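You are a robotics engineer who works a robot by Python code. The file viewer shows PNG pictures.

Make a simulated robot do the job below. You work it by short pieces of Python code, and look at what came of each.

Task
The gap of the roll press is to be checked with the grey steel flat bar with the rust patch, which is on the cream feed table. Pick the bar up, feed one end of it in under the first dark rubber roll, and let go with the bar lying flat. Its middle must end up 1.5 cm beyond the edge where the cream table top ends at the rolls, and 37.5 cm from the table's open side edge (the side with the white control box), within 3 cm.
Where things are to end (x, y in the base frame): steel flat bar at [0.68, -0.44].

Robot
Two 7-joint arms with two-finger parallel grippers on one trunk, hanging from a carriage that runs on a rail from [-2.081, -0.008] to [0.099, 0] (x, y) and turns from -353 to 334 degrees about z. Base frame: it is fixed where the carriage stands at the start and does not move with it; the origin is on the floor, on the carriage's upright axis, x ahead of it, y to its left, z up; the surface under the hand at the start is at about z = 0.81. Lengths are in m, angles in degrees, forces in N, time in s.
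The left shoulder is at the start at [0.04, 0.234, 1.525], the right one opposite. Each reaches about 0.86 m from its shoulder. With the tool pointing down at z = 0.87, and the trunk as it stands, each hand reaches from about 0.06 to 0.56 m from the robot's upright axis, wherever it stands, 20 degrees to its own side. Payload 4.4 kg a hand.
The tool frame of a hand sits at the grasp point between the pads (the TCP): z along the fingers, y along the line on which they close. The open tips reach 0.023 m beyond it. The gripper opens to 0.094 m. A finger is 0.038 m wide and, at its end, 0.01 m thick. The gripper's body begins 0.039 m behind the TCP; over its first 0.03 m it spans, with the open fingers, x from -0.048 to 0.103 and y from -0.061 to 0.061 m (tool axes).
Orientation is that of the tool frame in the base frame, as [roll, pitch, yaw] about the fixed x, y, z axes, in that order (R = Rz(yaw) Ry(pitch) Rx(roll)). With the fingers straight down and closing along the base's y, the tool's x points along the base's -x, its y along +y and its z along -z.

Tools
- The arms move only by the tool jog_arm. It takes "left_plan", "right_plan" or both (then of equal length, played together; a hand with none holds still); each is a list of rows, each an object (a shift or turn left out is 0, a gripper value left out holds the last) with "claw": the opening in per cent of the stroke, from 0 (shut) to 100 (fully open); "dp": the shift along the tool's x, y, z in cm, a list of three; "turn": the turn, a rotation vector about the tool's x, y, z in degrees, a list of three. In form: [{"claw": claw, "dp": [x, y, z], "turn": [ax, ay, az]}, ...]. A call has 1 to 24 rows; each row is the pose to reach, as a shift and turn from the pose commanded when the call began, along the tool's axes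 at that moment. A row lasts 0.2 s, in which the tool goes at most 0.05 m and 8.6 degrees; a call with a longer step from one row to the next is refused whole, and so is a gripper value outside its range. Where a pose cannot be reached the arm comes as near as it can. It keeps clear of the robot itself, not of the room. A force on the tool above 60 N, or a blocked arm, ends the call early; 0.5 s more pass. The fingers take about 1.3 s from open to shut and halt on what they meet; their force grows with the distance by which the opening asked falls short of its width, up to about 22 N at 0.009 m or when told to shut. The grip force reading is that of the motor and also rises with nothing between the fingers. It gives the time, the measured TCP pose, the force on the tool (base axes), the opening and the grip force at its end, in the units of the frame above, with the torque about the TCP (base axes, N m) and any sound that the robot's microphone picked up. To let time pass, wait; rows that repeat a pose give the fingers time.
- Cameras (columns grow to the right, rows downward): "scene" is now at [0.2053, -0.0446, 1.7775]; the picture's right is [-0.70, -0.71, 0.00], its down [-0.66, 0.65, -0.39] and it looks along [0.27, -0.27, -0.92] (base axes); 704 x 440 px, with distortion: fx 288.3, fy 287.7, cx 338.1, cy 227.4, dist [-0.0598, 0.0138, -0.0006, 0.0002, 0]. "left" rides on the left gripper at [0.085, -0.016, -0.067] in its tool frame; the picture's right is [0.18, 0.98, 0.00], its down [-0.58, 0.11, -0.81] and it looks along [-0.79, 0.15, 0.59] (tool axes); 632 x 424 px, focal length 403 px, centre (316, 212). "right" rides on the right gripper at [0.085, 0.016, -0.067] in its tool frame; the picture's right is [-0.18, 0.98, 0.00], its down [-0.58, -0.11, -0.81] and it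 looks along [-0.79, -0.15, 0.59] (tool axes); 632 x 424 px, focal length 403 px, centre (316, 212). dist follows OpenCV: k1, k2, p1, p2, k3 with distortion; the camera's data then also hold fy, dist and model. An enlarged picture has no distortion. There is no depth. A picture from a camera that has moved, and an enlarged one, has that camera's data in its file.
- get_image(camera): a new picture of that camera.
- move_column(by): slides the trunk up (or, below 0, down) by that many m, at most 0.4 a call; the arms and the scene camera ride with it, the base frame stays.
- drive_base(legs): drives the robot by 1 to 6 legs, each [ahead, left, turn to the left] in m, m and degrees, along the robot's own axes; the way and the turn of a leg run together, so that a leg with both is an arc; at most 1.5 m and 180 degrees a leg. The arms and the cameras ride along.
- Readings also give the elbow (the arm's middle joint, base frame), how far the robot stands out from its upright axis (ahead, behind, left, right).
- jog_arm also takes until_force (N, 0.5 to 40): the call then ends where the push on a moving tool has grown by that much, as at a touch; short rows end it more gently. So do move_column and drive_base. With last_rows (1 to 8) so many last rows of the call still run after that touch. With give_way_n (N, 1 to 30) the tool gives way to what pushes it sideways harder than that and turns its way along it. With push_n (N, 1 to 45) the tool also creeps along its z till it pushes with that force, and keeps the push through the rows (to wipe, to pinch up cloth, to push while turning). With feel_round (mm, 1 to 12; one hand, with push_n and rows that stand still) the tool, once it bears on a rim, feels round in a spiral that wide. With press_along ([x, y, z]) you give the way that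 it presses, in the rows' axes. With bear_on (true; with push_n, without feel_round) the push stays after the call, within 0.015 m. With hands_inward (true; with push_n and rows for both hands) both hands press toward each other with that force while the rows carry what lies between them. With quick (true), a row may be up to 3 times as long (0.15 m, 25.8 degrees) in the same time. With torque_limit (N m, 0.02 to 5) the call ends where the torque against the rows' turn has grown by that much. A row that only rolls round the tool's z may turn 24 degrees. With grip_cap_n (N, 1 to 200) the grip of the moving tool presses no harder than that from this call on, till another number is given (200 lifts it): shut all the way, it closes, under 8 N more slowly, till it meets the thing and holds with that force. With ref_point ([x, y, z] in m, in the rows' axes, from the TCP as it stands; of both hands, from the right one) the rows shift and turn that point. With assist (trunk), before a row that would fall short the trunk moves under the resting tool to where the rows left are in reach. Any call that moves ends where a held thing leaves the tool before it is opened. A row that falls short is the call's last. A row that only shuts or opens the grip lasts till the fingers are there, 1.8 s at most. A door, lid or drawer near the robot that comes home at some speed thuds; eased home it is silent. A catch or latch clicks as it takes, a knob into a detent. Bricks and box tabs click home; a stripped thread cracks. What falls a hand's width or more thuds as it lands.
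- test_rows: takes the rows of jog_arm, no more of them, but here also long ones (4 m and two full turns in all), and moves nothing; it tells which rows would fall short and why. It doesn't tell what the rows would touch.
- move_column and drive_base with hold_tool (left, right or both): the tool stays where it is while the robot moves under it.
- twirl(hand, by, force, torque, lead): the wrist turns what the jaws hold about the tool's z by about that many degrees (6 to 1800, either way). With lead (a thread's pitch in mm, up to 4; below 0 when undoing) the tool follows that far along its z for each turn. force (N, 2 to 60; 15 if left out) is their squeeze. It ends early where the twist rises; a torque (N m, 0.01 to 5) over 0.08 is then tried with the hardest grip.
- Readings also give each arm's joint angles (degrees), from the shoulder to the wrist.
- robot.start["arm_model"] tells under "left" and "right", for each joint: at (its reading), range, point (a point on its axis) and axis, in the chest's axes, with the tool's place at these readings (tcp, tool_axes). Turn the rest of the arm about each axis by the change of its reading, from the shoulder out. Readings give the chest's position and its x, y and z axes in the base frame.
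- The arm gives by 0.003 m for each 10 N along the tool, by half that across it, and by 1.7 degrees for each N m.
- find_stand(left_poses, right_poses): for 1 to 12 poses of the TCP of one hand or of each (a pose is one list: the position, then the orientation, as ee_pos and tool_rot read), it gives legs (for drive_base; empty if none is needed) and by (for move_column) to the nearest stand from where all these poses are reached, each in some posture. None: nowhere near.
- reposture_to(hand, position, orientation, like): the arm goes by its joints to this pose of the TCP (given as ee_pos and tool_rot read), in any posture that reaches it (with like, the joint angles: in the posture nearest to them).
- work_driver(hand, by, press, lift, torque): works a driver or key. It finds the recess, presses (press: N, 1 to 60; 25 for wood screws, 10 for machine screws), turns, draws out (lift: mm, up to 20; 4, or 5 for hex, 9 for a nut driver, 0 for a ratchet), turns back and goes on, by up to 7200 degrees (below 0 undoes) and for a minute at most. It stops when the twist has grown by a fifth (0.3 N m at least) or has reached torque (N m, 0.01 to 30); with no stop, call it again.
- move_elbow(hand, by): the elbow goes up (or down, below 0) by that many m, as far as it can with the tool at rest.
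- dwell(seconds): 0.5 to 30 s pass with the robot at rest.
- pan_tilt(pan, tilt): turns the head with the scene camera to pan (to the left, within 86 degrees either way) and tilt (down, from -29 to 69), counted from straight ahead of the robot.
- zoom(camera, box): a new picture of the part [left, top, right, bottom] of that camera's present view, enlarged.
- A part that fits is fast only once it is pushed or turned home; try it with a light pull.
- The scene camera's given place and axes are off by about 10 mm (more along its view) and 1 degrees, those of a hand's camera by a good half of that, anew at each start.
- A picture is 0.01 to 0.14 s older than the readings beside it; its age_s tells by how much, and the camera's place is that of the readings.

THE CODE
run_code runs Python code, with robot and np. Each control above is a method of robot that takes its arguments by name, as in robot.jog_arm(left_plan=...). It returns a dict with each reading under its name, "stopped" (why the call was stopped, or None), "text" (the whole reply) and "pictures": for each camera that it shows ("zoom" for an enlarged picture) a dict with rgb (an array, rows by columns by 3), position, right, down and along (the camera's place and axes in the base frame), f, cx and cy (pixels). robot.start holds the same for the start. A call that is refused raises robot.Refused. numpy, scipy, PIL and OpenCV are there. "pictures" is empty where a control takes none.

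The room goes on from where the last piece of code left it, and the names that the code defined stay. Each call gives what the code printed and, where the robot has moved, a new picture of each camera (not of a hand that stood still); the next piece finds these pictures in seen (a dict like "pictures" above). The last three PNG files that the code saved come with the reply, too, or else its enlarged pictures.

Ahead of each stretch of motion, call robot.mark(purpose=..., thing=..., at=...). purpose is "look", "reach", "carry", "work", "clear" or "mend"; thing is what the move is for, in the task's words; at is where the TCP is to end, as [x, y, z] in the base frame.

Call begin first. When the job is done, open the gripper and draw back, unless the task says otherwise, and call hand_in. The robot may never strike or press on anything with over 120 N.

Request:
begin()

```text
The code runs in /workdir/runs/start0.
clock: 0.0
left_ee_pos: [0.4086, 0.3579, 1.0808]
left_tool_rot: [180.0, 0.0, 179.9]
left_contact_force: [0.1, 0.1, 0.0]
left_wrist_torque: [0.0, 0.0, -0.01]
left_width: 0.0941
left_finger_force: 0.0
left_joint angles: [11.7, 49.0, -31.2, 104.4, 47.5, -87.6, 31.2]
left_elbow: [0.1174, 0.5103, 1.2762]
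right_ee_pos: [0.3999, -0.3841, 1.0506]
right_tool_rot: [-180.0, 0.0, 180.0]
right_contact_force: [0.5, -0.8, 0.5]
right_wrist_torque: [-0.01, -0.04, 0.01]
right_width: 0.0938
right_finger_force: 0.0
right_joint angles: [44.9, 63.0, -84.4, 99.9, 61.6, -60.2, 43.5]
right_elbow: [0.1817, -0.5509, 1.3845]
trunk travel left (down, up): [-0.662, 0.108]
robot x, y, heading: [-0.0039, -0.0035, -0.0]
stands out: [0.461, 0.094, 0.591, 0.626]
chest position: [-0.0007, 0.0005, 1.5244]
chest axes: [[1.0, 0.0, 0.0], [0.0, 1.0, 0.0], [0.0, 0.0, 1.0]]
head pan, tilt: [-44.5, 67.4]
at 0 s; pictures: scene, right, left
```

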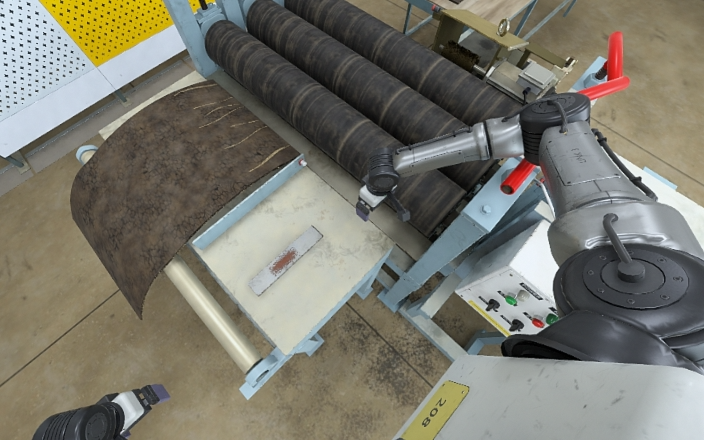

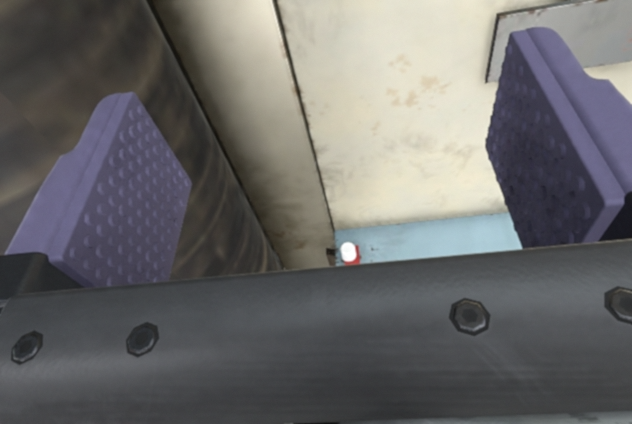

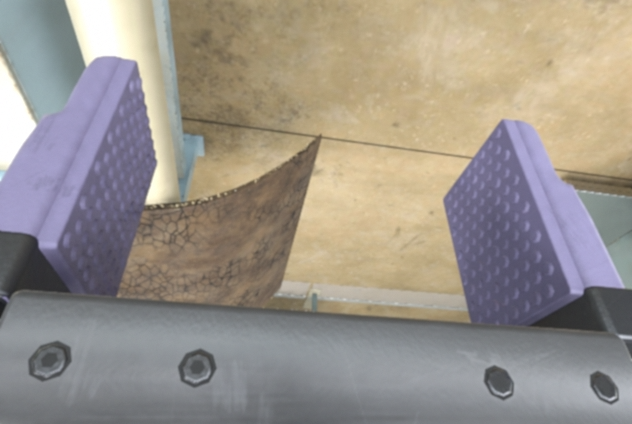

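```python
import json
from PIL import Image
s=robot.start
print(s.keys())
for k,p in s['pictures'].items():
    print(k,{a:b for a,b in p.items() if a!='rgb'})
print(s['arm_model'])
z1=robot.zoom(camera='scene',box=[170,130,450,390])
z2=robot.zoom(camera='scene',box=[230,205,350,315])
z3=robot.zoom(camera='scene',box=[260,100,440,280])
for z in (z1,z2,z3):
    p=z['pictures']['zoom'];print({a:b for a,b in p.items() if a!='rgb'},p['rgb'].shape)
```

```text
dict_keys(['stopped', 'text', 'clock', 'left_ee_pos', 'left_tool_rot', 'left_contact_force', 'left_wrist_torque', 'left_width', 'left_finger_force', 'left_joint angles', 'left_elbow', 'right_ee_pos', 'right_tool_rot', 'right_contact_force', 'right_wrist_torque', 'right_width', 'right_finger_force', 'right_joint angles', 'right_elbow', 'trunk travel left (down, up)', 'robot x, y, heading', 'stands out', 'chest position', 'chest axes', 'head pan, tilt', 'pictures', 'arm_model'])
scene {'position': array([ 0.2053, -0.0446,  1.7775]), 'right': array([-0.7005, -0.7137,  0.    ]), 'down': array([-0.6586,  0.6464, -0.3851]), 'along': array([ 0.2748, -0.2697, -0.9229]), 'f': 288.3, 'cx': 338.1, 'cy': 227.4, 'fy': 287.7, 'dist': array([-0.0598,  0.0138, -0.0006,  0.0002,  0.    ]), 'model': 'radial', 'age_s': 0.02}
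right {'position': array([ 0.3152, -0.3671,  1.1196]), 'right': array([1.844e-01, 9.829e-01, 7.000e-04]), 'down': array([ 0.582 , -0.1098,  0.8057]), 'along': array([ 0.792 , -0.1482, -0.5923]), 'f': 402.6, 'cx': 316.0, 'cy': 212.0, 'age_s': 0.052}
left {'position': array([0.3238, 0.3427, 1.1475]), 'right': array([-0.1843,  0.9828, -0.001 ]), 'down': array([0.5802, 0.1096, 0.8071]), 'along': array([ 0.7934,  0.1482, -0.5904]), 'f': 402.6, 'cx': 316.0, 'cy': 212.0, 'age_s': 0.026}
{'left': {'at': [11.71, 48.96, -31.16, 104.43, 47.54, -87.61, 31.17], 'range': [[-66.0, 170.0], [-23.0, 147.0], [-147.0, 147.0], [2.0, 144.0], [-164.0, 164.0], [-115.0, 115.0], [-172.0, 172.0]], 'point': [[0.04, 0.1614, 0.0], [0.04, 0.2344, 0.0], [0.055, 0.3191, -0.0722], [0.1186, 0.5062, -0.2473], [0.2188, 0.4726, -0.2727], [0.4081, 0.3581, -0.2819], [0.4081, 0.3581, -0.3369]], 'axis': [[0.0, -1.0, 0.0], [0.9792, 0.0, 0.203], [-0.1333, -0.7543, 0.6429], [-0.3757, -0.5618, -0.737], [-0.855, 0.5169, 0.0417], [-0.5174, -0.8558, 0.0001], [0.0001, 0.0, 1.0]], 'slides': [False, False, False, False, False, False, False], 'tcp': [0.4081, 0.3581, -0.4439], 'tool_axes': [[-1.0, -0.0003, 0.0001], [-0.0003, 1.0, 0.0], [-0.0001, 0.0, -1.0]]}, 'right': {'at': [44.9, 63.03, -84.45, 99.88, 61.64, -60.24, 43.55], 'range': [[-66.0, 170.0], [-23.0, 147.0], [-147.0, 147.0], [2.0, 144.0], [-164.0, 164.0], [-115.0, 115.0], [-172.0, 172.0]], 'point': [[0.04, -0.1614, 0.0], [0.04, -0.2343, 0.0], [0.076, -0.3345, -0.0361], [0.1816, -0.554, -0.1378], [0.2608, -0.5168, -0.2024], [0.4001, -0.3845, -0.3123], [0.4, -0.3845, -0.3673]], 'axis': [[0.0, -1.0, 0.0], [-0.7084, 0.0, -0.7058], [0.3201, -0.8912, -0.3213], [0.6442, -0.0439, 0.7636], [0.6294, 0.5977, -0.4966], [0.6885, -0.7253, -0.0003], [-0.0004, 0.0, -1.0]], 'slides':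 [False, False, False, False, False, False, False], 'tcp': [0.4, -0.3845, -0.4743], 'tool_axes': [[-1.0, 0.0007, 0.0004], [0.0007, 1.0, 0.0], [-0.0004, 0.0, -1.0]]}}
{'position': array([ 0.2053, -0.0446,  1.7775]), 'right': array([-0.7005, -0.7137,  0.    ]), 'down': array([-0.6586,  0.6464, -0.3851]), 'along': array([ 0.2748, -0.2697, -0.9229]), 'f': 472.8, 'cx': 400.7, 'cy': 164.0, 'age_s': 0.02} (442, 704, 3)
{'position': array([ 0.2053, -0.0446,  1.7775]), 'right': array([-0.7005, -0.7137,  0.    ]), 'down': array([-0.6586,  0.6464, -0.3851]), 'along': array([ 0.2748, -0.2697, -0.9229]), 'f': 1140.2, 'cx': 545.1, 'cy': 89.3, 'age_s': 0.02} (442, 704, 3)
{'position': array([ 0.2053, -0.0446,  1.7775]), 'right': array([-0.7005, -0.7137,  0.    ]), 'down': array([-0.6586,  0.6464, -0.3851]), 'along': array([ 0.2748, -0.2697, -0.9229]), 'f': 695.0, 'cx': 322.5, 'cy': 313.0, 'age_s': 0.02} (442, 704, 3)
at 0 s; pictures: 002_zoom.png, 003_zoom.png, 004_zoom.png
```

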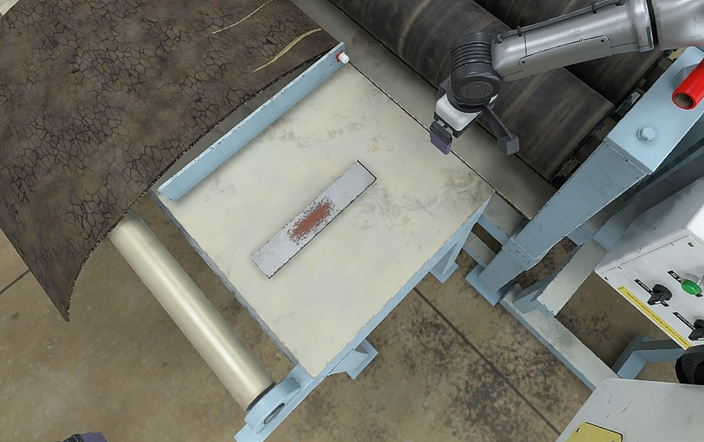

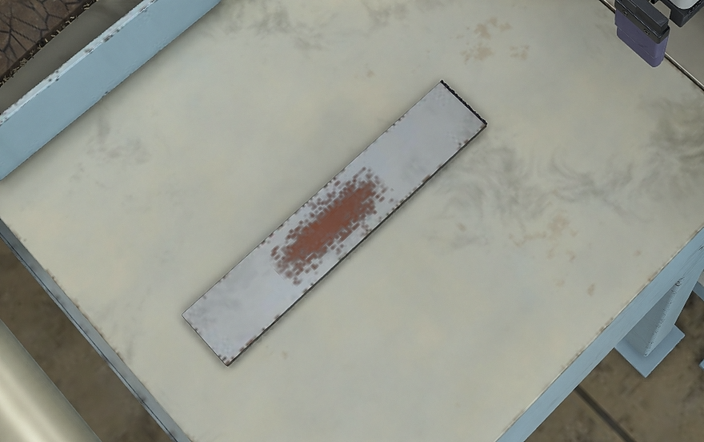

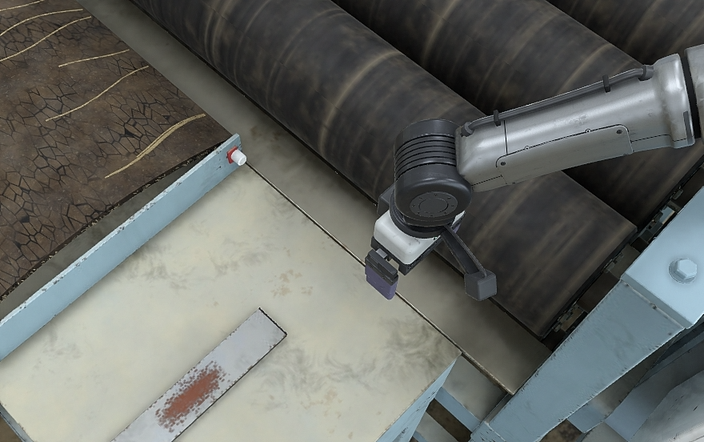

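```python
def ray(p,u,v):
    d=p['along']+p['right']*(u-p['cx'])/p['f']+p['down']*(v-p['cy'])/p.get('fy',p['f'])
    return d/np.linalg.norm(d)
def bp(p,u,v,z):
    d=ray(p,u,v);o=p['position'];return o+d*(z-o[2])/d[2]
def proj(p,X):
    d=np.array(X)-p['position'];a=d@p['along']
    return np.array([p['cx']+p['f']*(d@p['right'])/a,p['cy']+p.get('fy',p['f'])*(d@p['down'])/a])
def tri(obs):
    A=np.zeros((3,3));b=np.zeros(3)
    for p,u,v in obs:
        d=ray(p,u,v);M=np.eye(3)-np.outer(d,d);A+=M;b+=M@p['position']
    X=np.linalg.solve(A,b)
    return X,[np.linalg.norm(np.cross(X-p['position'],ray(p,u,v))) for p,u,v in obs]
np.set_printoptions(precision=4,suppress=True)
P1,P2,P3=[z['pictures']['zoom'] for z in (z1,z2,z3)]
R0=s['pictures']['right']
for n,(u,v) in dict(a=(442,81),b=(487,124),c=(228,365),d=(182,316)).items(): print(n,bp(P2,u,v,0.818))
for n,(u,v) in dict(tc_roll_open=(495,191),tc_front_open=(315,377),tc_roll_fence=(350,63),tc_front_fence=(176,201),fr=(153,190)).items(): print(n,bp(P1,u,v,0.81))
print('right cam')
for n,(u,v) in dict(bar1=(497,15),bar2=(487,82),edge1=(275,0),edge2=(334,230),fence=(505,213)).items(): print(n,bp(R0,u,v,0.81))
print(tri([(P2,442,81),(R0,487,82)]),tri([(P2,487,124),(R0,497,15)]),tri([(P3,247,164),(R0,334,230)]))
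z4=robot.zoom(camera='scene',box=[370,170,510,320])
z5=robot.zoom(camera='scene',box=[160,0,320,130])
z6=robot.zoom(camera='right',box=[130,0,530,280])
```

```text
a [ 0.5629 -0.2635  0.818 ]
b [ 0.5035 -0.2639  0.818 ]
c [0.4984 0.0358 0.818 ]
d [0.5576 0.0381 0.818 ]
tc_roll_open [ 0.3051 -0.4287  0.81  ]
tc_front_open [0.298  0.0885 0.81  ]
tc_roll_fence [ 0.7699 -0.4258  0.81  ]
tc_front_fence [0.7699 0.0773 0.81  ]
fr [0.8259 0.0986 0.81  ]
right cam
bar1 [ 0.5005 -0.258   0.81  ]
bar2 [ 0.5631 -0.2564  0.81  ]
edge1 [ 0.4573 -0.4251  0.81  ]
edge2 [ 0.7751 -0.4279  0.81  ]
fence [ 0.777  -0.2029  0.81  ]
(array([ 0.5594, -0.261 ,  0.8191]), [np.float64(0.0034359735181052524), np.float64(0.003435973518105274)]) (array([ 0.4998, -0.262 ,  0.818 ]), [np.float64(0.0039163619160525465), np.float64(0.003916361916052536)]) (array([ 0.7716, -0.4262,  0.8116]), [np.float64(0.0013790506004972417), np.float64(0.0013790506004970095)])
at 0 s; pictures: 005_zoom.png, 006_zoom.png, 007_zoom.png
```

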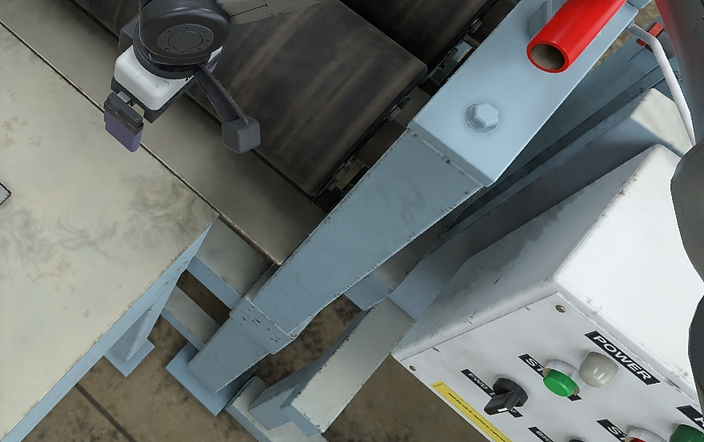

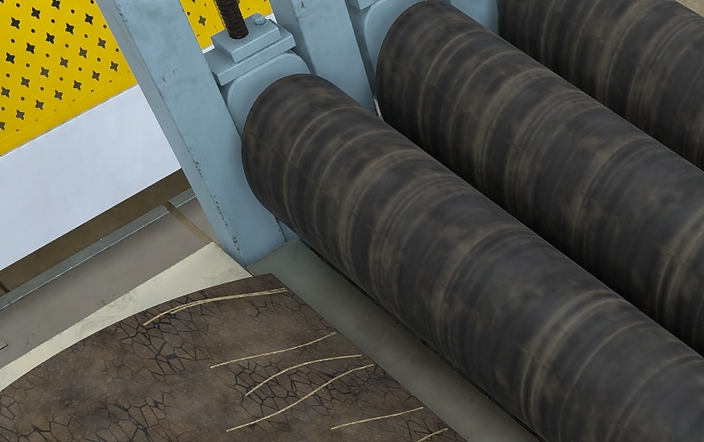

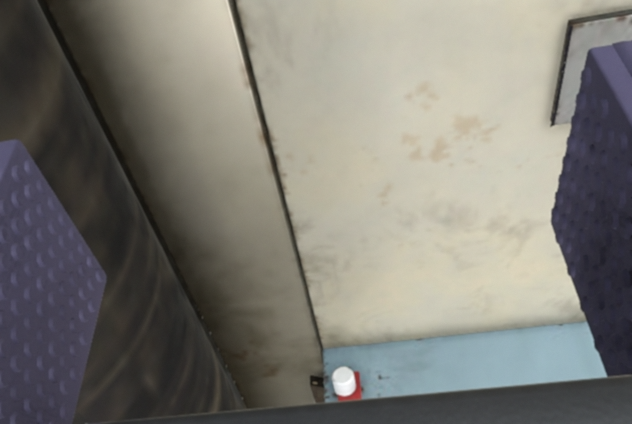

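```python
P4,P5,P6=[z['pictures']['zoom'] for z in (z4,z5,z6)]
def yz(p,u,v):
    d=ray(p,u,v);return np.degrees(np.arctan2(-d[1],-d[2]))
print('scene near sil',[yz(P3,*a) for a in [(130,0),(300,135),(540,338)]],[yz(P5,*a) for a in [(300,240),(520,440)]])
print('scene far sil',[yz(P3,*a) for a in [(335,0),(480,108),(635,228)]],[yz(P5,*a) for a in [(380,118),(700,355)]])
print('right sil',[yz(R0,*a) for a in [(146,0),(215,135),(280,266)]])
z7=robot.zoom(camera='scene',box=[380,215,440,275])
z8=robot.zoom(camera='scene',box=[275,135,335,185])
z9=robot.zoom(camera='right',box=[270,190,390,275])
```

```text
scene near sil [np.float64(25.851210712916362), np.float64(26.56573928114801), np.float64(26.634692053417407)] [np.float64(25.64618810875329), np.float64(25.04023402618504)]
scene far sil [np.float64(37.4307908069876), np.float64(37.548877054688845), np.float64(37.402626890242786)] [np.float64(36.82642115475881), np.float64(37.19347871083009)]
right sil [np.float64(26.429081387584983), np.float64(26.595364571192114), np.float64(27.379670266326457)]
at 0 s; pictures: 008_zoom.png, 009_zoom.png, 010_zoom.png
```

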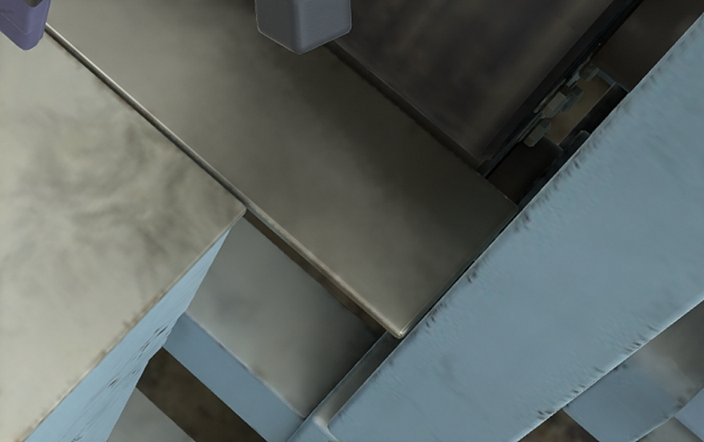

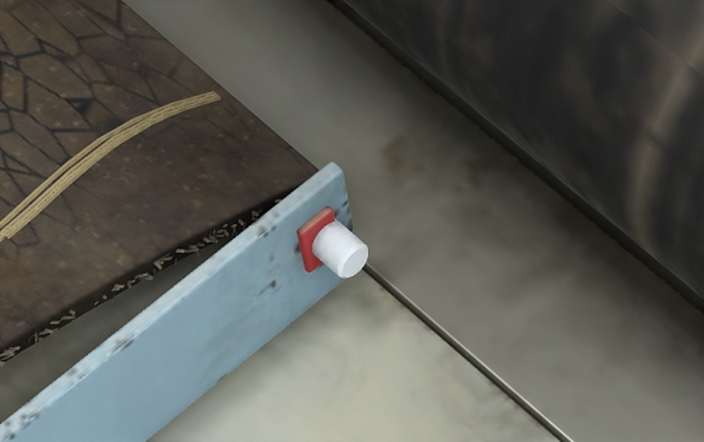

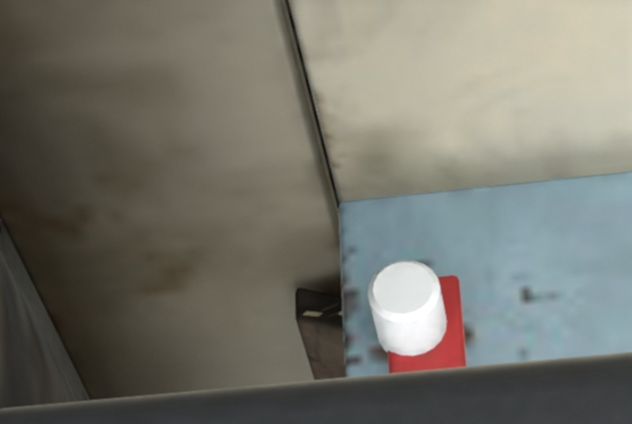

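```python
P7,P8,P9=[z['pictures']['zoom'] for z in (z7,z8,z9)]
print('table corner',bp(P7,246,209,.81),'plate corner',bp(P7,402,337,.81),'plate far',bp(P7,518,207,.81),bp(P7,330,50,.81))
print('roll end',[bp(P7,480,165,z) for z in (.85,.88,.9)])
for z in (0,0.02,0.1): print('foot',bp(P4,190,387,z),bp(P4,212,403,z))
for z in (0.5,0.6,0.7,0.8): print('mid',bp(P4,245,297,z),bp(P4,290,335,z))
for z in (1.0,1.1,1.15,1.2,1.25,1.3): print('top',bp(P4,410,127,z),bp(P4,490,184,z),'red',bp(P4,547,55,z))
g=[0.53,-0.10,0.835,180,0,90]; e=[0.68,-0.42,0.835,180,0,90]
print(robot.find_stand(right_poses=[g,e,[0.68,-0.2,0.85,180,0,90]])['text'])
print(robot.find_stand(right_poses=[g])['text'])
za=robot.zoom(camera='scene',box=[420,0,704,240])
zb=robot.zoom(camera='scene',box=[0,200,352,440])
zc=robot.zoom(camera='scene',box=[240,265,290,305])
```

```text
table corner [ 0.3049 -0.4302  0.81  ] plate corner [ 0.2102 -0.4344  0.81  ] plate far [ 0.2125 -0.5258  0.81  ] [ 0.3312 -0.5245  0.81  ]
roll end [array([ 0.2379, -0.5097,  0.85  ]), array([ 0.2368, -0.4947,  0.88  ]), array([ 0.2361, -0.4846,  0.9   ])]
foot [ 0.1783 -0.4202  0.    ] [ 0.1244 -0.4287  0.    ]
foot [ 0.1786 -0.416   0.02  ] [ 0.1253 -0.4244  0.02  ]
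foot [ 0.1798 -0.3991  0.1   ] [ 0.129  -0.4071  0.1   ]
mid [ 0.2177 -0.4794  0.5   ] [ 0.1301 -0.4834  0.5   ]
mid [ 0.2168 -0.4454  0.6   ] [ 0.136 -0.449  0.6  ]
mid [ 0.2158 -0.4113  0.7   ] [ 0.1419 -0.4147  0.7   ]
mid [ 0.2148 -0.3773  0.8   ] [ 0.1478 -0.3803  0.8   ]
top [ 0.2098 -0.5695  1.    ] [ 0.115 -0.575  1.   ] red [ 0.1574 -0.7459  1.    ]
top [ 0.2092 -0.502   1.1   ] [ 0.1266 -0.5068  1.1   ] red [ 0.1636 -0.6557  1.1   ]
top [ 0.2089 -0.4682  1.15  ] [ 0.1324 -0.4727  1.15  ] red [ 0.1667 -0.6106  1.15  ]
top [ 0.2086 -0.4345  1.2   ] [ 0.1382 -0.4386  1.2   ] red [ 0.1697 -0.5655  1.2   ]
top [ 0.2083 -0.4007  1.25  ] [ 0.144  -0.4045  1.25  ] red [ 0.1728 -0.5204  1.25  ]
top [ 0.208 -0.367  1.3  ] [ 0.1498 -0.3703  1.3   ] red [ 0.1759 -0.4753  1.3   ]
legs: [[0.0711, 0.0003, 0.0], [0.0, 0.0, 15.0]]
by: -0.4
legs: []
by: -0.3
at 0 s; pictures: scene, 013_zoom.png, 014_zoom.png, 015_zoom.png
```

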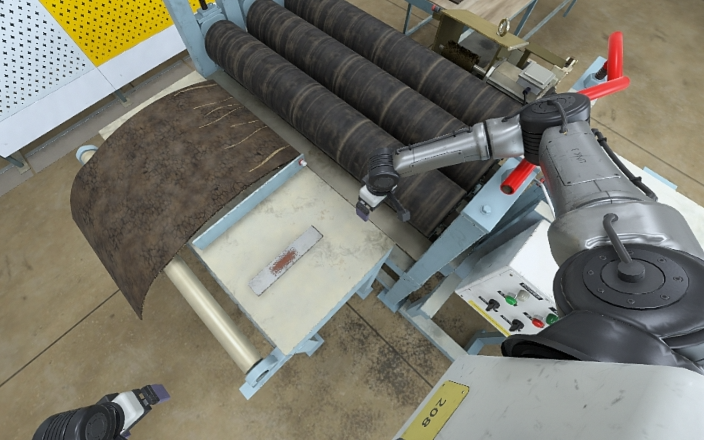

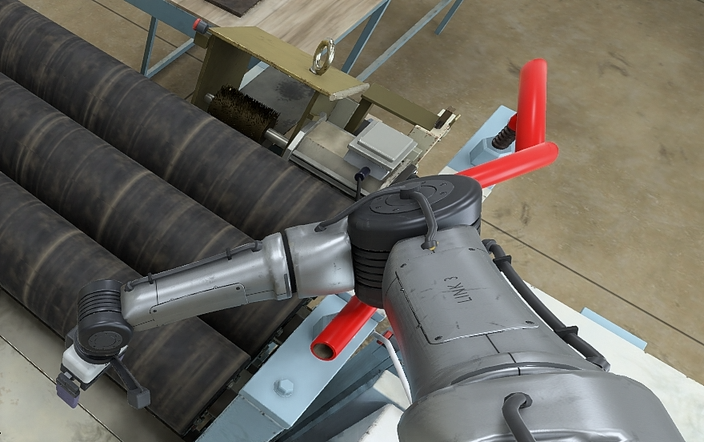

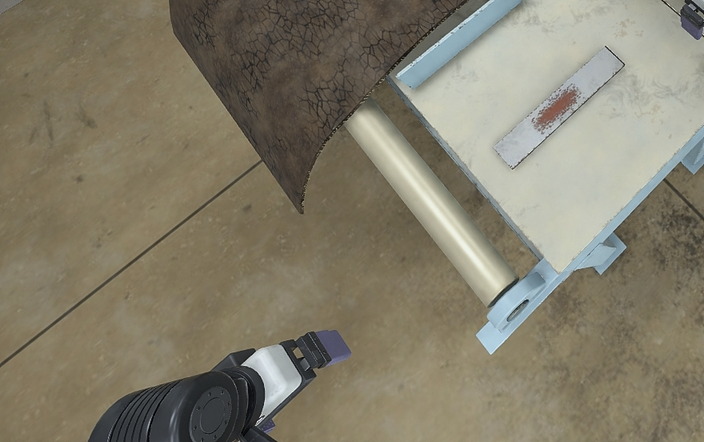

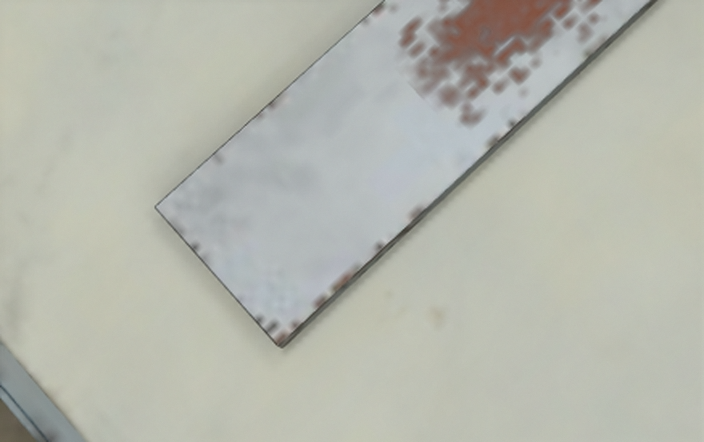

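```python
from scipy.spatial.transform import Rotation as Ro
from scipy.optimize import least_squares
M=s['arm_model']['right']
def fk(q):
    T=np.eye(4);pts=[]
    for i in range(7):
        p=np.array(M['point'][i]);a=np.array(M['axis'][i]);a/=np.linalg.norm(a)
        pts.append(T[:3,:3]@p+T[:3,3])
        R=Ro.from_rotvec(a*np.radians(q[i]-M['at'][i])).as_matrix()
        Ti=np.eye(4);Ti[:3,:3]=R;Ti[:3,3]=p-R@p;T=T@Ti
    return T[:3,:3]@np.array(M['tcp'])+T[:3,3],T[:3,:3]@np.array(M['tool_axes']).T,pts
def rpy(r): return Ro.from_euler('xyz',r,degrees=True).as_matrix()
def ik(pos,R,stand,q0):
    C=np.array([stand[0],0,1.5244+stand[2]]);Rc=rpy([0,0,stand[1]])
    lo,hi=np.array(M['range']).T
    def f(q):
        p,Rt,_=fk(q)
        return np.r_[(Rc@p+C-pos)*100,Ro.from_matrix(Rc@Rt@R.T).as_rotvec()*30,(q-q0)*np.array([1,1,1,1,1,1,.1])*2e-4]
    r=least_squares(f,np.clip(q0,lo+1,hi-1),bounds=(lo,hi))
    p,Rt,pts=fk(r.x)
    return r.x,np.linalg.norm(r.fun[:6]),Rc@pts[3]+C
def toolR(tilt,yaw=90):  # lean hand back toward +y
    return Ro.from_euler('x',-tilt,degrees=True).as_matrix()@rpy([180,0,yaw])
print(toolR(15))
for stand in [(0.095,15,-.18),(0.095,20,-.17),(0.095,25,-.16),(0.095,30,-.15)]:
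  for tilt in (0,15):
    q=np.array(M['at'])
    print(stand,tilt)
    for pos in ([.53,-.09,.835],[.68,-.2,.85],[.68,-.42,.835]):
        q,e,el=ik(np.array(pos),toolR(tilt),stand,q);print('  ',q.round(0),round(e,3),el.round(3))
Pc=zc['pictures']['zoom'];print(Pc['f'])
```

```text
[[ 0.      1.      0.    ]
 [ 0.9659 -0.     -0.2588]
 [-0.2588  0.     -0.9659]]
(0.095, 15, -0.18) 0
   [ 46.  42. -90. 100.  50. -68. 171.] 0.0 [ 0.461 -0.378  1.135]
   [ 49.  46. -80.  77.  66. -65. 139.] 0.0 [ 0.468 -0.398  1.162]
   [ 41.  59. -73.  63.  80. -56. 108.] 0.0 [ 0.418 -0.473  1.185]
(0.095, 15, -0.18) 15
   [ 44.  36. -87.  96.  47. -86. 172.] 0.0 [ 0.462 -0.344  1.114]
   [ 48.  41. -78.  75.  54. -79. 144.] 0.0 [ 0.475 -0.37   1.147]
   [ 41.  57. -73.  66.  60. -64. 122.] 0.0 [ 0.423 -0.462  1.176]
(0.095, 20, -0.17) 0
   [ 39.  46. -84. 102.  47. -68. 172.] 0.0 [ 0.466 -0.379  1.137]
   [ 42.  51. -73.  79.  64. -64. 140.] 0.0 [ 0.474 -0.401  1.168]
   [ 32.  64. -67.  65.  81. -53. 109.] 0.0 [ 0.428 -0.472  1.198]
(0.095, 20, -0.17) 15
   [ 37.  40. -79.  98.  44. -87. 172.] 0.0 [ 0.464 -0.345  1.111]
   [ 41.  46. -70.  78.  51. -79. 145.] 0.0 [ 0.478 -0.373  1.147]
   [ 31.  61. -65.  68.  60. -62. 123.] 0.0 [ 0.431 -0.462  1.186]
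(0.095, 25, -0.16) 0
   [ 29.  50. -74. 103.  44. -68. 172.] 0.0 [ 0.467 -0.378  1.137]
   [ 32.  55. -64.  82.  62. -63. 141.] 0.0 [ 0.479 -0.402  1.172]
   [ 20.  67. -57.  66.  82. -50. 109.] 0.0 [ 0.438 -0.469  1.211]
(0.095, 25, -0.16) 15
   [ 29.  43. -71. 100.  41. -87. 172.] 0.0 [ 0.465 -0.345  1.112]
   [ 32.  50. -61.  80.  49. -79. 146.] 0.0 [ 0.482 -0.375  1.151]
   [ 20.  65. -56.  69.  60. -59. 125.] 0.0 [ 0.441 -0.459  1.199]
(0.095, 30, -0.15) 0
   [ 19.  52. -65. 104.  42. -68. 172.] 0.0 [ 0.469 -0.377  1.141]
   [ 21.  59. -53.  83.  61. -62. 141.] 0.0 [ 0.484 -0.4    1.18 ]
   [  5.  69. -46.  66.  84. -46. 108.] 0.0 [ 0.449 -0.462  1.225]
(0.095, 30, -0.15) 15
   [ 20.  46. -63. 101.  38. -87. 172.] 0.0 [ 0.466 -0.344  1.115]
   [ 23.  53. -52.  82.  48. -78. 146.] 0.0 [ 0.486 -0.374  1.157]
   [  8.  67. -46.  70.  61. -56. 126.] 0.0 [ 0.453 -0.453  1.214]
3116.2
at 0 s; pictures: none, as the robot has not moved
```

```python
for stand in [(0,20,-.2),(0,25,-.2),(0,30,-.18),(0,25,-.25),(0.03,25,-.18),(0.05,20,-.18)]:
  for tilt in (0,15):
    q=np.array(M['at'])
    print(stand,tilt)
    for pos in ([.53,-.09,.835],[.68,-.2,.85],[.68,-.42,.835]):
        q,e,el=ik(np.array(pos),toolR(tilt),stand,q);print('  ',q.round(0),round(e,3),el.round(3))
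```

```text
(0, 20, -0.2) 0
   [ 50.  45. -85.  90.  60. -67. 161.] 0.0 [ 0.408 -0.358  1.139]
   [ 53.  43. -76.  58.  73. -66. 125.] 0.0 [ 0.422 -0.344  1.153]
   [ 47.  51. -68.  36.  85. -61.  91.] 0.0 [ 0.395 -0.396  1.155]
(0, 20, -0.2) 15
   [ 53.  39. -90.  87.  57. -80. 165.] 0.0 [ 0.424 -0.32   1.138]
   [ 56.  39. -83.  56.  63. -74. 133.] 0.0 [ 0.435 -0.315  1.156]
   [ 50.  51. -77.  42.  71. -62. 108.] 0.0 [ 0.401 -0.392  1.161]
(0, 25, -0.2) 0
   [ 48.  51. -85.  94.  60. -65. 164.] 0.0 [ 0.426 -0.359  1.151]
   [ 50.  51. -76.  64.  75. -64. 128.] 0.0 [ 0.435 -0.355  1.163]
   [ 41.  59. -68.  43.  90. -58.  94.] 0.0 [ 0.402 -0.41   1.168]
(0, 25, -0.2) 15
   [ 52.  45. -90.  91.  57. -79. 169.] 0.0 [ 0.441 -0.322  1.147]
   [ 54.  47. -82.  62.  65. -73. 137.] 0.0 [ 0.449 -0.327  1.164]
   [ 45.  59. -77.  49.  74. -60. 111.] 0.0 [ 0.41  -0.403  1.175]
(0, 30, -0.18) 0
   [ 44.  55. -86.  95.  59. -60. 167.] 0.0 [ 0.442 -0.35   1.174]
   [ 46.  56. -76.  65.  77. -59. 129.] 0.0 [ 0.448 -0.351  1.186]
   [ 34.  63. -67.  43.  96. -54.  93.] 0.0 [ 0.415 -0.4    1.188]
(0, 30, -0.18) 15
   [ 48.  50. -90.  91.  57. -75. 171.] 0.0 [ 0.456 -0.314  1.167]
   [ 50.  52. -82.  64.  66. -69. 139.] 0.0 [ 0.461 -0.324  1.184]
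   [ 39.  63. -77.  48.  78. -55. 112.] 0.0 [ 0.424 -0.394  1.195]
(0, 25, -0.25) 0
   [ 51.  54. -84. 101.  62. -70. 166.] 0.0 [ 0.43  -0.374  1.124]
   [ 54.  55. -76.  72.  75. -68. 132.] 0.0 [ 0.436 -0.376  1.139]
   [ 45.  66. -71.  55.  90. -61. 100.] 0.0 [ 0.395 -0.44   1.155]
(0, 25, -0.25) 15
   [ 55.  49. -89.  98.  60. -84. 170.] 0.0 [ 0.447 -0.337  1.12 ]
   [ 58.  51. -82.  71.  66. -78. 139.] 0.0 [ 0.451 -0.349  1.14 ]
   [ 50.  65. -79.  59.  74. -65. 115.] 0.0 [ 0.404 -0.431  1.159]
(0.03, 25, -0.18) 0
   [ 45.  51. -87.  96.  56. -63. 168.] 0.0 [ 0.448 -0.361  1.16 ]
   [ 47.  53. -77.  69.  73. -61. 133.] 0.0 [ 0.454 -0.369  1.178]
   [ 37.  62. -70.  50.  90. -54.  99.] 0.0 [ 0.416 -0.429  1.19 ]
(0.03, 25, -0.18) 15
   [ 48.  45. -90.  93.  54. -78. 172.] 0.0 [ 0.461 -0.324  1.152]
   [ 50.  48. -82.  68.  62. -72. 141.] 0.0 [ 0.468 -0.341  1.175]
   [ 41.  61. -77.  55.  72. -57. 116.] 0.0 [ 0.426 -0.42   1.193]
(0.05, 20, -0.18) 0
   [ 46.  46. -88.  96.  54. -66. 168.] 0.0 [ 0.445 -0.367  1.148]
   [ 49.  48. -78.  70.  70. -63. 134.] 0.0 [ 0.453 -0.376  1.169]
   [ 40.  59. -71.  53.  85. -56. 101.] 0.0 [ 0.412 -0.442  1.183]
(0.05, 20, -0.18) 15
   [ 50.  40. -92.  93.  53. -80. 172.] 0.0 [ 0.461 -0.329  1.144]
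   [ 53.  44. -84.  68.  61. -73. 142.] 0.0 [ 0.469 -0.347  1.169]
   [ 45.  58. -79.  57.  69. -60. 118.] 0.0 [ 0.424 -0.432  1.187]
at 0 s; pictures: none, as the robot has not moved
```

```python
robot.mark(purpose='reach',thing='steel flat bar',at=[0.53,-0.09,0.835])
r=robot.drive_base(legs=[[0,0,22]])
print(r['text'])
```

```text
clock: 1.7
left_ee_pos: [0.2417, 0.4871, 1.0804]
left_tool_rot: [180.0, -0.1, -157.7]
left_contact_force: [-0.4, -0.5, -0.8]
left_wrist_torque: [0.02, 0.01, -0.02]
left_width: 0.0941
left_finger_force: 0.1
left_joint angles: [11.7, 49.0, -31.1, 104.4, 47.5, -87.6, 31.2]
left_elbow: [-0.081, 0.5117, 1.2784]
right_ee_pos: [0.5154, -0.2038, 1.0504]
right_tool_rot: [-180.0, 0.1, -157.8]
right_contact_force: [-0.5, 0.8, 0.4]
right_wrist_torque: [-0.04, 0.03, 0.01]
right_width: 0.0938
right_finger_force: 0.0
right_joint angles: [44.9, 63.0, -84.5, 99.9, 61.6, -60.3, 43.6]
right_elbow: [0.3771, -0.4426, 1.3884]
trunk travel left (down, up): [-0.662, 0.108]
robot x, y, heading: [0.0018, -0.002, 22.2]
stands out: [0.461, 0.094, 0.591, 0.626]
chest position: [-0.0006, 0.0004, 1.5244]
chest axes: [[0.9254, 0.379, 0.0], [-0.379, 0.9254, -0.0001], [-0.0001, 0.0001, 1.0]]
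head pan, tilt: [-44.5, 67.4]
at 2 s; pictures: scene, right, left
```

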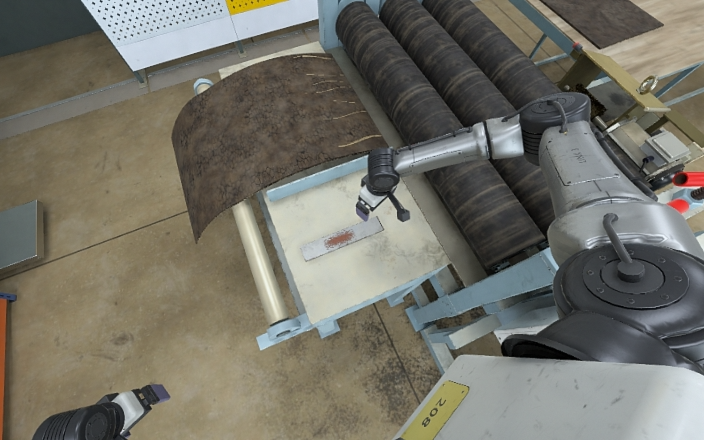

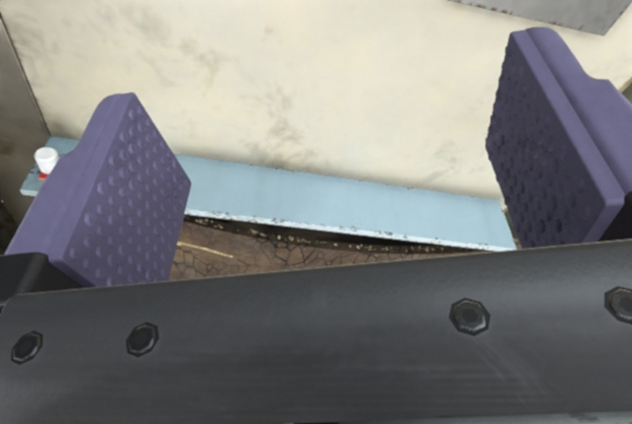

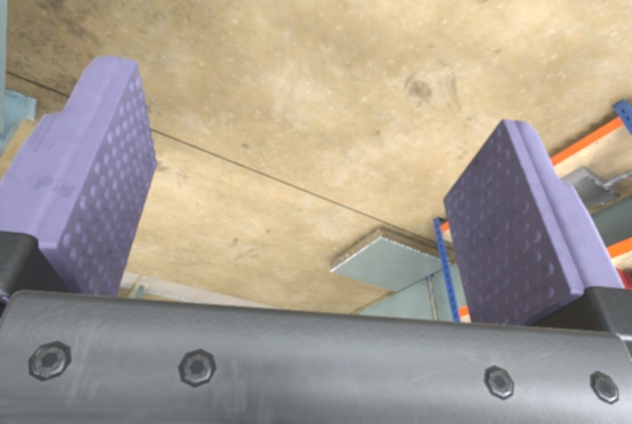

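```python
R1=seen['right']
Q1=robot.zoom(camera='scene',box=[290,195,410,275])['pictures']['zoom']
Q2=robot.zoom(camera='scene',box=[420,200,570,300])['pictures']['zoom']
Q3=robot.zoom(camera='scene',box=[300,0,420,80])['pictures']['zoom']
print(Q1['position'])
```

```text
[0.2069 0.0366 1.7775]
at 2 s; pictures: 019_zoom.png, 020_zoom.png, 021_zoom.png
```

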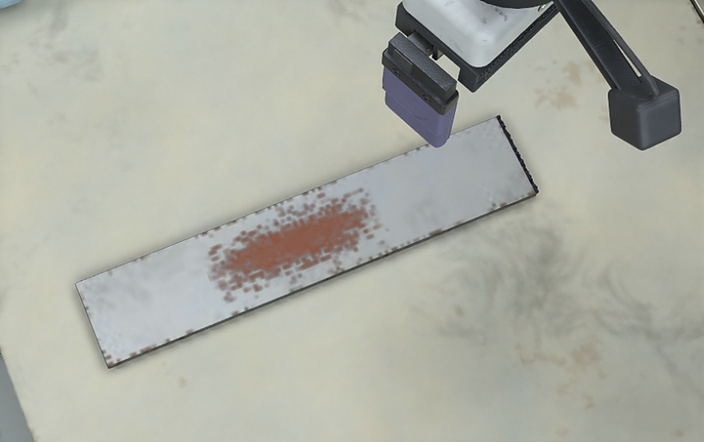

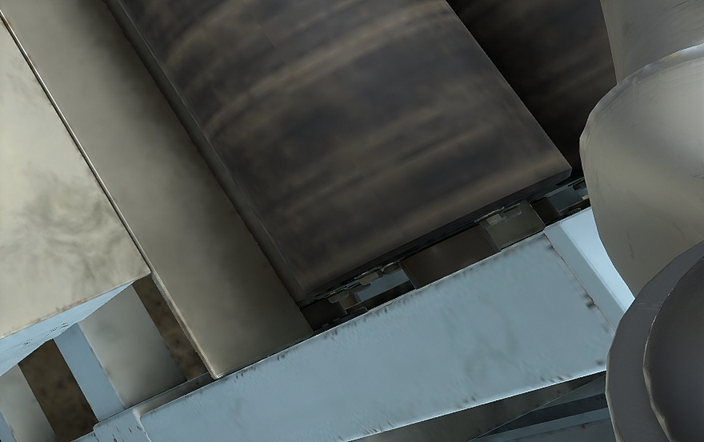

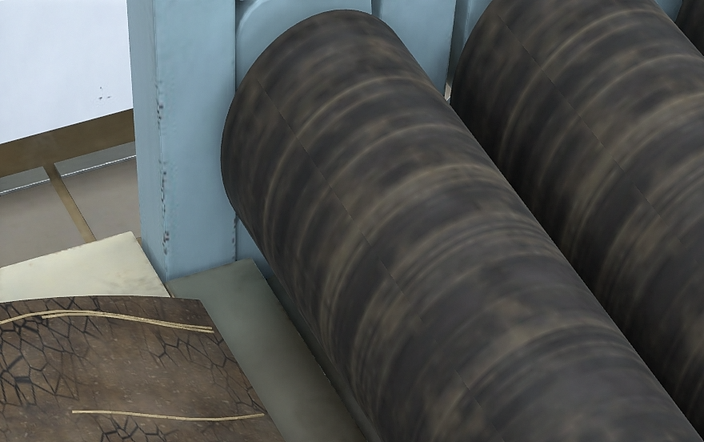

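```python
for n,(u,v) in dict(a=(499,116),b=(539,190),c=(109,365),d=(76,283)).items(): print(n,bp(Q1,u,v,0.818))
print('R1 bar',bp(R1,604,36,.818),bp(R1,450,0,.818), tri([(R1,604,36),(Q1,76,283)]))
print('fence corner',tri([(R1,51,136),(R0,334,230)]))
print('table corner',bp(Q2,150,272,.81),'plate',bp(Q2,217,378,.81),bp(Q2,315,333,.81))
a=bp(Q3,168,283,.81);b=bp(Q3,253,259,.81);print(a,b)
def bpx(p,u,v,x):
    d=ray(p,u,v);o=p['position'];return o+d*(x-o[0])/d[0]
for dx in (0,0.02,0.03):
    pts=np.array([bpx(Q3,u,v,b[0]-dx) for u,v in [(233,207),(224,185),(221,150),(228,112),(248,72),(280,35),(310,17),(345,9),(372,14)]])[:,1:]
    f=least_squares(lambda c:np.linalg.norm(pts-c[:2],axis=1)-c[2],[-.58,.93,.1]);print(dx,f.x,np.abs(f.fun).max())
```

```text
a [ 0.5659 -0.2638  0.818 ]
b [ 0.5075 -0.2654  0.818 ]
c [0.5023 0.0361 0.818 ]
d [0.5614 0.0374 0.818 ]
R1 bar [0.5577 0.0348 0.818 ] [ 0.5565 -0.0969  0.818 ] (array([0.5606, 0.0375, 0.8154]), [np.float64(0.0016921535686502181), np.float64(0.001692153568650078)])
fence corner (array([ 0.7612, -0.426 ,  0.8192]), [np.float64(0.0001409680296746857), np.float64(0.00014096802967459172)])
table corner [ 0.3077 -0.4304  0.81  ] plate [ 0.213  -0.4347  0.81  ] [ 0.2143 -0.5264  0.81  ]
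[ 1.5    -0.4204  0.81  ] [ 1.5008 -0.5094  0.81  ]
0 [-0.574   0.9117  0.0975] 0.0004482621797467917
0.02 [-0.5646  0.9251  0.096 ] 0.00044133413923146125
0.03 [-0.5599  0.9318  0.0952] 0.0004378712043490163
at 2 s; pictures: none, as the robot has not moved
```

```python
cur=dict(p=np.array(r['right_ee_pos']),R=rpy(r['right_tool_rot']))
def mkrows(poses,claw=None):
    rows=[]
    for i,(p,R) in enumerate(poses):
        row=dict(dp=(cur['R'].T@(np.array(p)-cur['p'])*100).tolist(),turn=Ro.from_matrix(cur['R'].T@R).as_rotvec(degrees=True).tolist())
        if claw is not None: row['claw']=claw
        rows.append(row)
    return rows
def prof(n,ramp=3):
    w=np.minimum(np.minimum(np.arange(1,n+1),np.arange(n,0,-1)),ramp).astype(float);return np.cumsum(w)/w.sum()
def line(p,R,n,ramp=3):
    rv=Ro.from_matrix(cur['R'].T@R).as_rotvec()
    return [(cur['p']+(np.array(p)-cur['p'])*t,cur['R']@Ro.from_rotvec(rv*t).as_matrix()) for t in prof(n,ramp)]
def show(r):
    print('stopped',r['stopped'])
    print('\n'.join(l for l in r['text'].split('\n') if not l.startswith('left_')))
def go(poses,claw=None,**k):
    r=robot.jog_arm(right_plan=mkrows(poses,claw),**k)
    if r['stopped'] is None: cur.update(p=np.array(poses[-1][0],float),R=poses[-1][1])
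    else: cur.update(p=np.array(r['right_ee_pos']),R=rpy(r['right_tool_rot']))
    show(r);return r
poses=line([0.529,-0.085,1.07],toolR(0,90),17)
t=robot.test_rows(right_plan=mkrows(poses));print(t)
```

```text
{'stopped': None, 'text': 'every row is in reach', 'every row is in reach': '', 'pictures': {}}
at 2 s; pictures: scene
```

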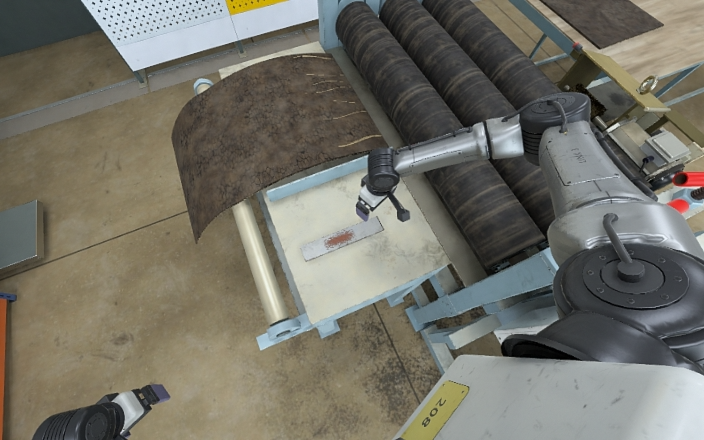

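```python
robot.mark(purpose='reach',thing='steel flat bar',at=[0.53,-0.085,0.835])
r=go(poses)
```

```text
stopped None
clock: 5.4
right_ee_pos: [0.5295, -0.0854, 1.0707]
right_tool_rot: [179.9, 0.1, 90.0]
right_contact_force: [0.5, 0.2, -0.1]
right_wrist_torque: [0.0, -0.01, 0.01]
right_width: 0.0938
right_finger_force: 0.1
right_joint angles: [39.4, 47.4, -67.7, 97.1, 55.4, -77.5, 159.2]
right_elbow: [0.3895, -0.3691, 1.3193]
right joints allow a turn about the tool's z of: [80.0, -340.0]
trunk travel left (down, up): [-0.662, 0.108]
robot x, y, heading: [0.0018, -0.0021, 22.2]
stands out: [0.53, 0.094, 0.591, 0.571]
chest position: [-0.0007, 0.0005, 1.5246]
chest axes: [[0.9252, 0.3794, 0.0], [-0.3794, 0.9252, 0.0], [0.0, 0.0, 1.0]]
head pan, tilt: [-44.5, 67.4]
at 5 s; pictures: scene, right
```

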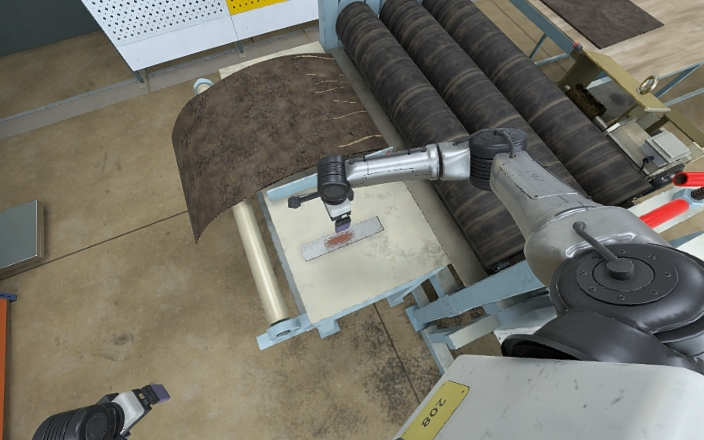

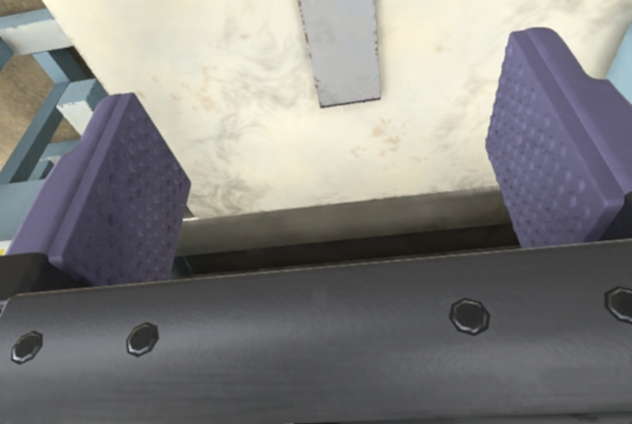

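```python
R2=seen['right']
for n,(u,v) in dict(b=(320,107),a=(381,99),l=(298,0),r=(376,0),tc=(198,218),te=(497,186),so=(68,0)).items(): print(n,bp(R2,u,v,.818),bp(R2,u,v,.81))
print(tri([(R2,381,99),(R0,488,80)]),tri([(R2,320,107),(R0,498,14)]))
r=robot.move_column(by=-0.2);show(r)
cur['p']=cur['p']+np.array([0,0,-0.2])
```

```text
b [ 0.4998 -0.2581  0.818 ] [ 0.4987 -0.2645  0.81  ]
a [ 0.56   -0.2593  0.818 ] [ 0.5604 -0.2658  0.81  ]
l [ 0.5013 -0.1517  0.818 ] [ 0.5002 -0.1554  0.81  ]
r [ 0.5614 -0.1628  0.818 ] [ 0.5618 -0.1669  0.81  ]
tc [ 0.3007 -0.4159  0.818 ] [ 0.2947 -0.4263  0.81  ]
te [ 0.694  -0.4185  0.818 ] [ 0.6978 -0.4289  0.81  ]
so [ 0.3237 -0.1187  0.818 ] [ 0.3182 -0.1217  0.81  ]
(array([ 0.5584, -0.2588,  0.8164]), [np.float64(0.002162572896951965), np.float64(0.0021625728969519183)]) (array([ 0.4983, -0.2597,  0.8147]), [np.float64(0.0013995320282979501), np.float64(0.0013995320282976825)])
stopped None
clock: 8.5
right_ee_pos: [0.5291, -0.0847, 0.8718]
right_tool_rot: [179.9, 0.1, 90.1]
right_contact_force: [0.9, -0.4, 0.4]
right_wrist_torque: [0.03, 0.01, -0.01]
right_width: 0.0938
right_finger_force: 0.1
right_joint angles: [39.9, 47.6, -68.1, 97.2, 55.7, -77.4, 159.3]
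right_elbow: [0.393, -0.369, 1.1208]
trunk travel left (down, up): [-0.462, 0.308]
robot x, y, heading: [0.0018, -0.0021, 22.2]
stands out: [0.531, 0.094, 0.591, 0.571]
chest position: [-0.0003, -0.0011, 1.3243]
chest axes: [[0.9252, 0.3794, 0.0001], [-0.3794, 0.9252, 0.0], [-0.0001, 0.0, 1.0]]
head pan, tilt: [-44.5, 67.3]
at 8 s; pictures: scene, right, left
```

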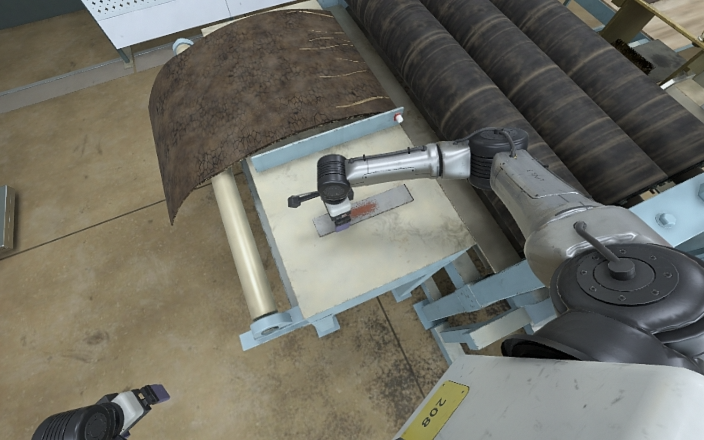

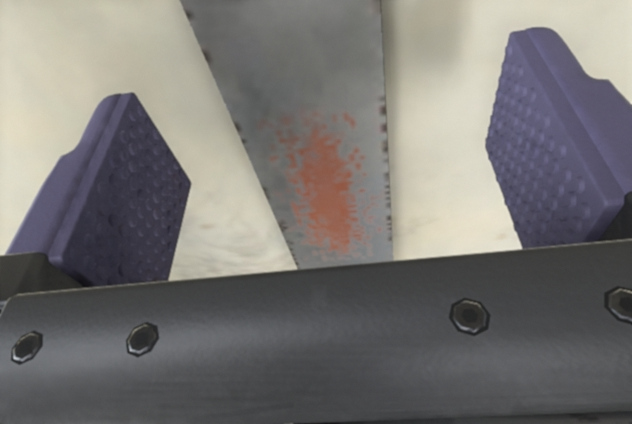

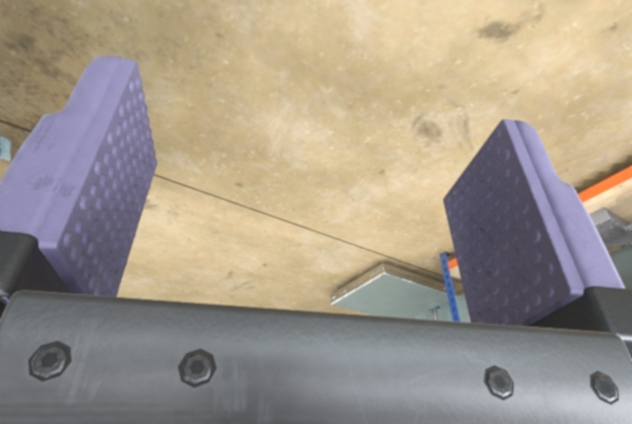

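```python
R3=seen['right']
for z in (.814,.818,.822):
    print(z,[bp(R3,u,v,z)[:2] for u,v in [(181,0),(298,268),(381,0),(393,260)]])
print('fingertips',proj(R3,np.array(r['right_ee_pos'])+[.047,-.015,-.023]),proj(R3,np.array(r['right_ee_pos'])+[-.047,-.015,-.023]),proj(R3,np.array(r['right_ee_pos'])+[.047,.015,-.023]),proj(R3,np.array(r['right_ee_pos'])+[-.047,.015,-.023]))
Rg=toolR(0,90)
print(robot.test_rows(right_plan=mkrows([([.53,-.085,.834],Rg),([.6,-.1,.88],Rg),([.68,-.2,.85],Rg),([.68,-.3,.84],Rg),([.68,-.415,.834],Rg),([.68,-.41,.88],Rg),([.62,-.28,.98],Rg)]))['text'])
S1=robot.zoom(camera='scene',box=[300,170,425,250])['pictures']['zoom']
S2=robot.zoom(camera='scene',box=[290,90,530,330])['pictures']['zoom']
```

```text
0.814 [array([ 0.4932, -0.0521]), array([ 0.4909, -0.2271]), array([ 0.5537, -0.0634]), array([ 0.5523, -0.2277])]
0.818 [array([ 0.4949, -0.0504]), array([ 0.4927, -0.2199]), array([ 0.5534, -0.0613]), array([ 0.552 , -0.2205])]
0.822 [array([ 0.4965, -0.0488]), array([ 0.4944, -0.2126]), array([ 0.5531, -0.0593]), array([ 0.5518, -0.2132])]
fingertips [468.1929 154.3724] [192.5923 188.5796] [481.6556  74.529 ] [149.2776 124.9208]
every row is in reach
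at 8 s; pictures: scene, 029_zoom.png, 030_zoom.png
```

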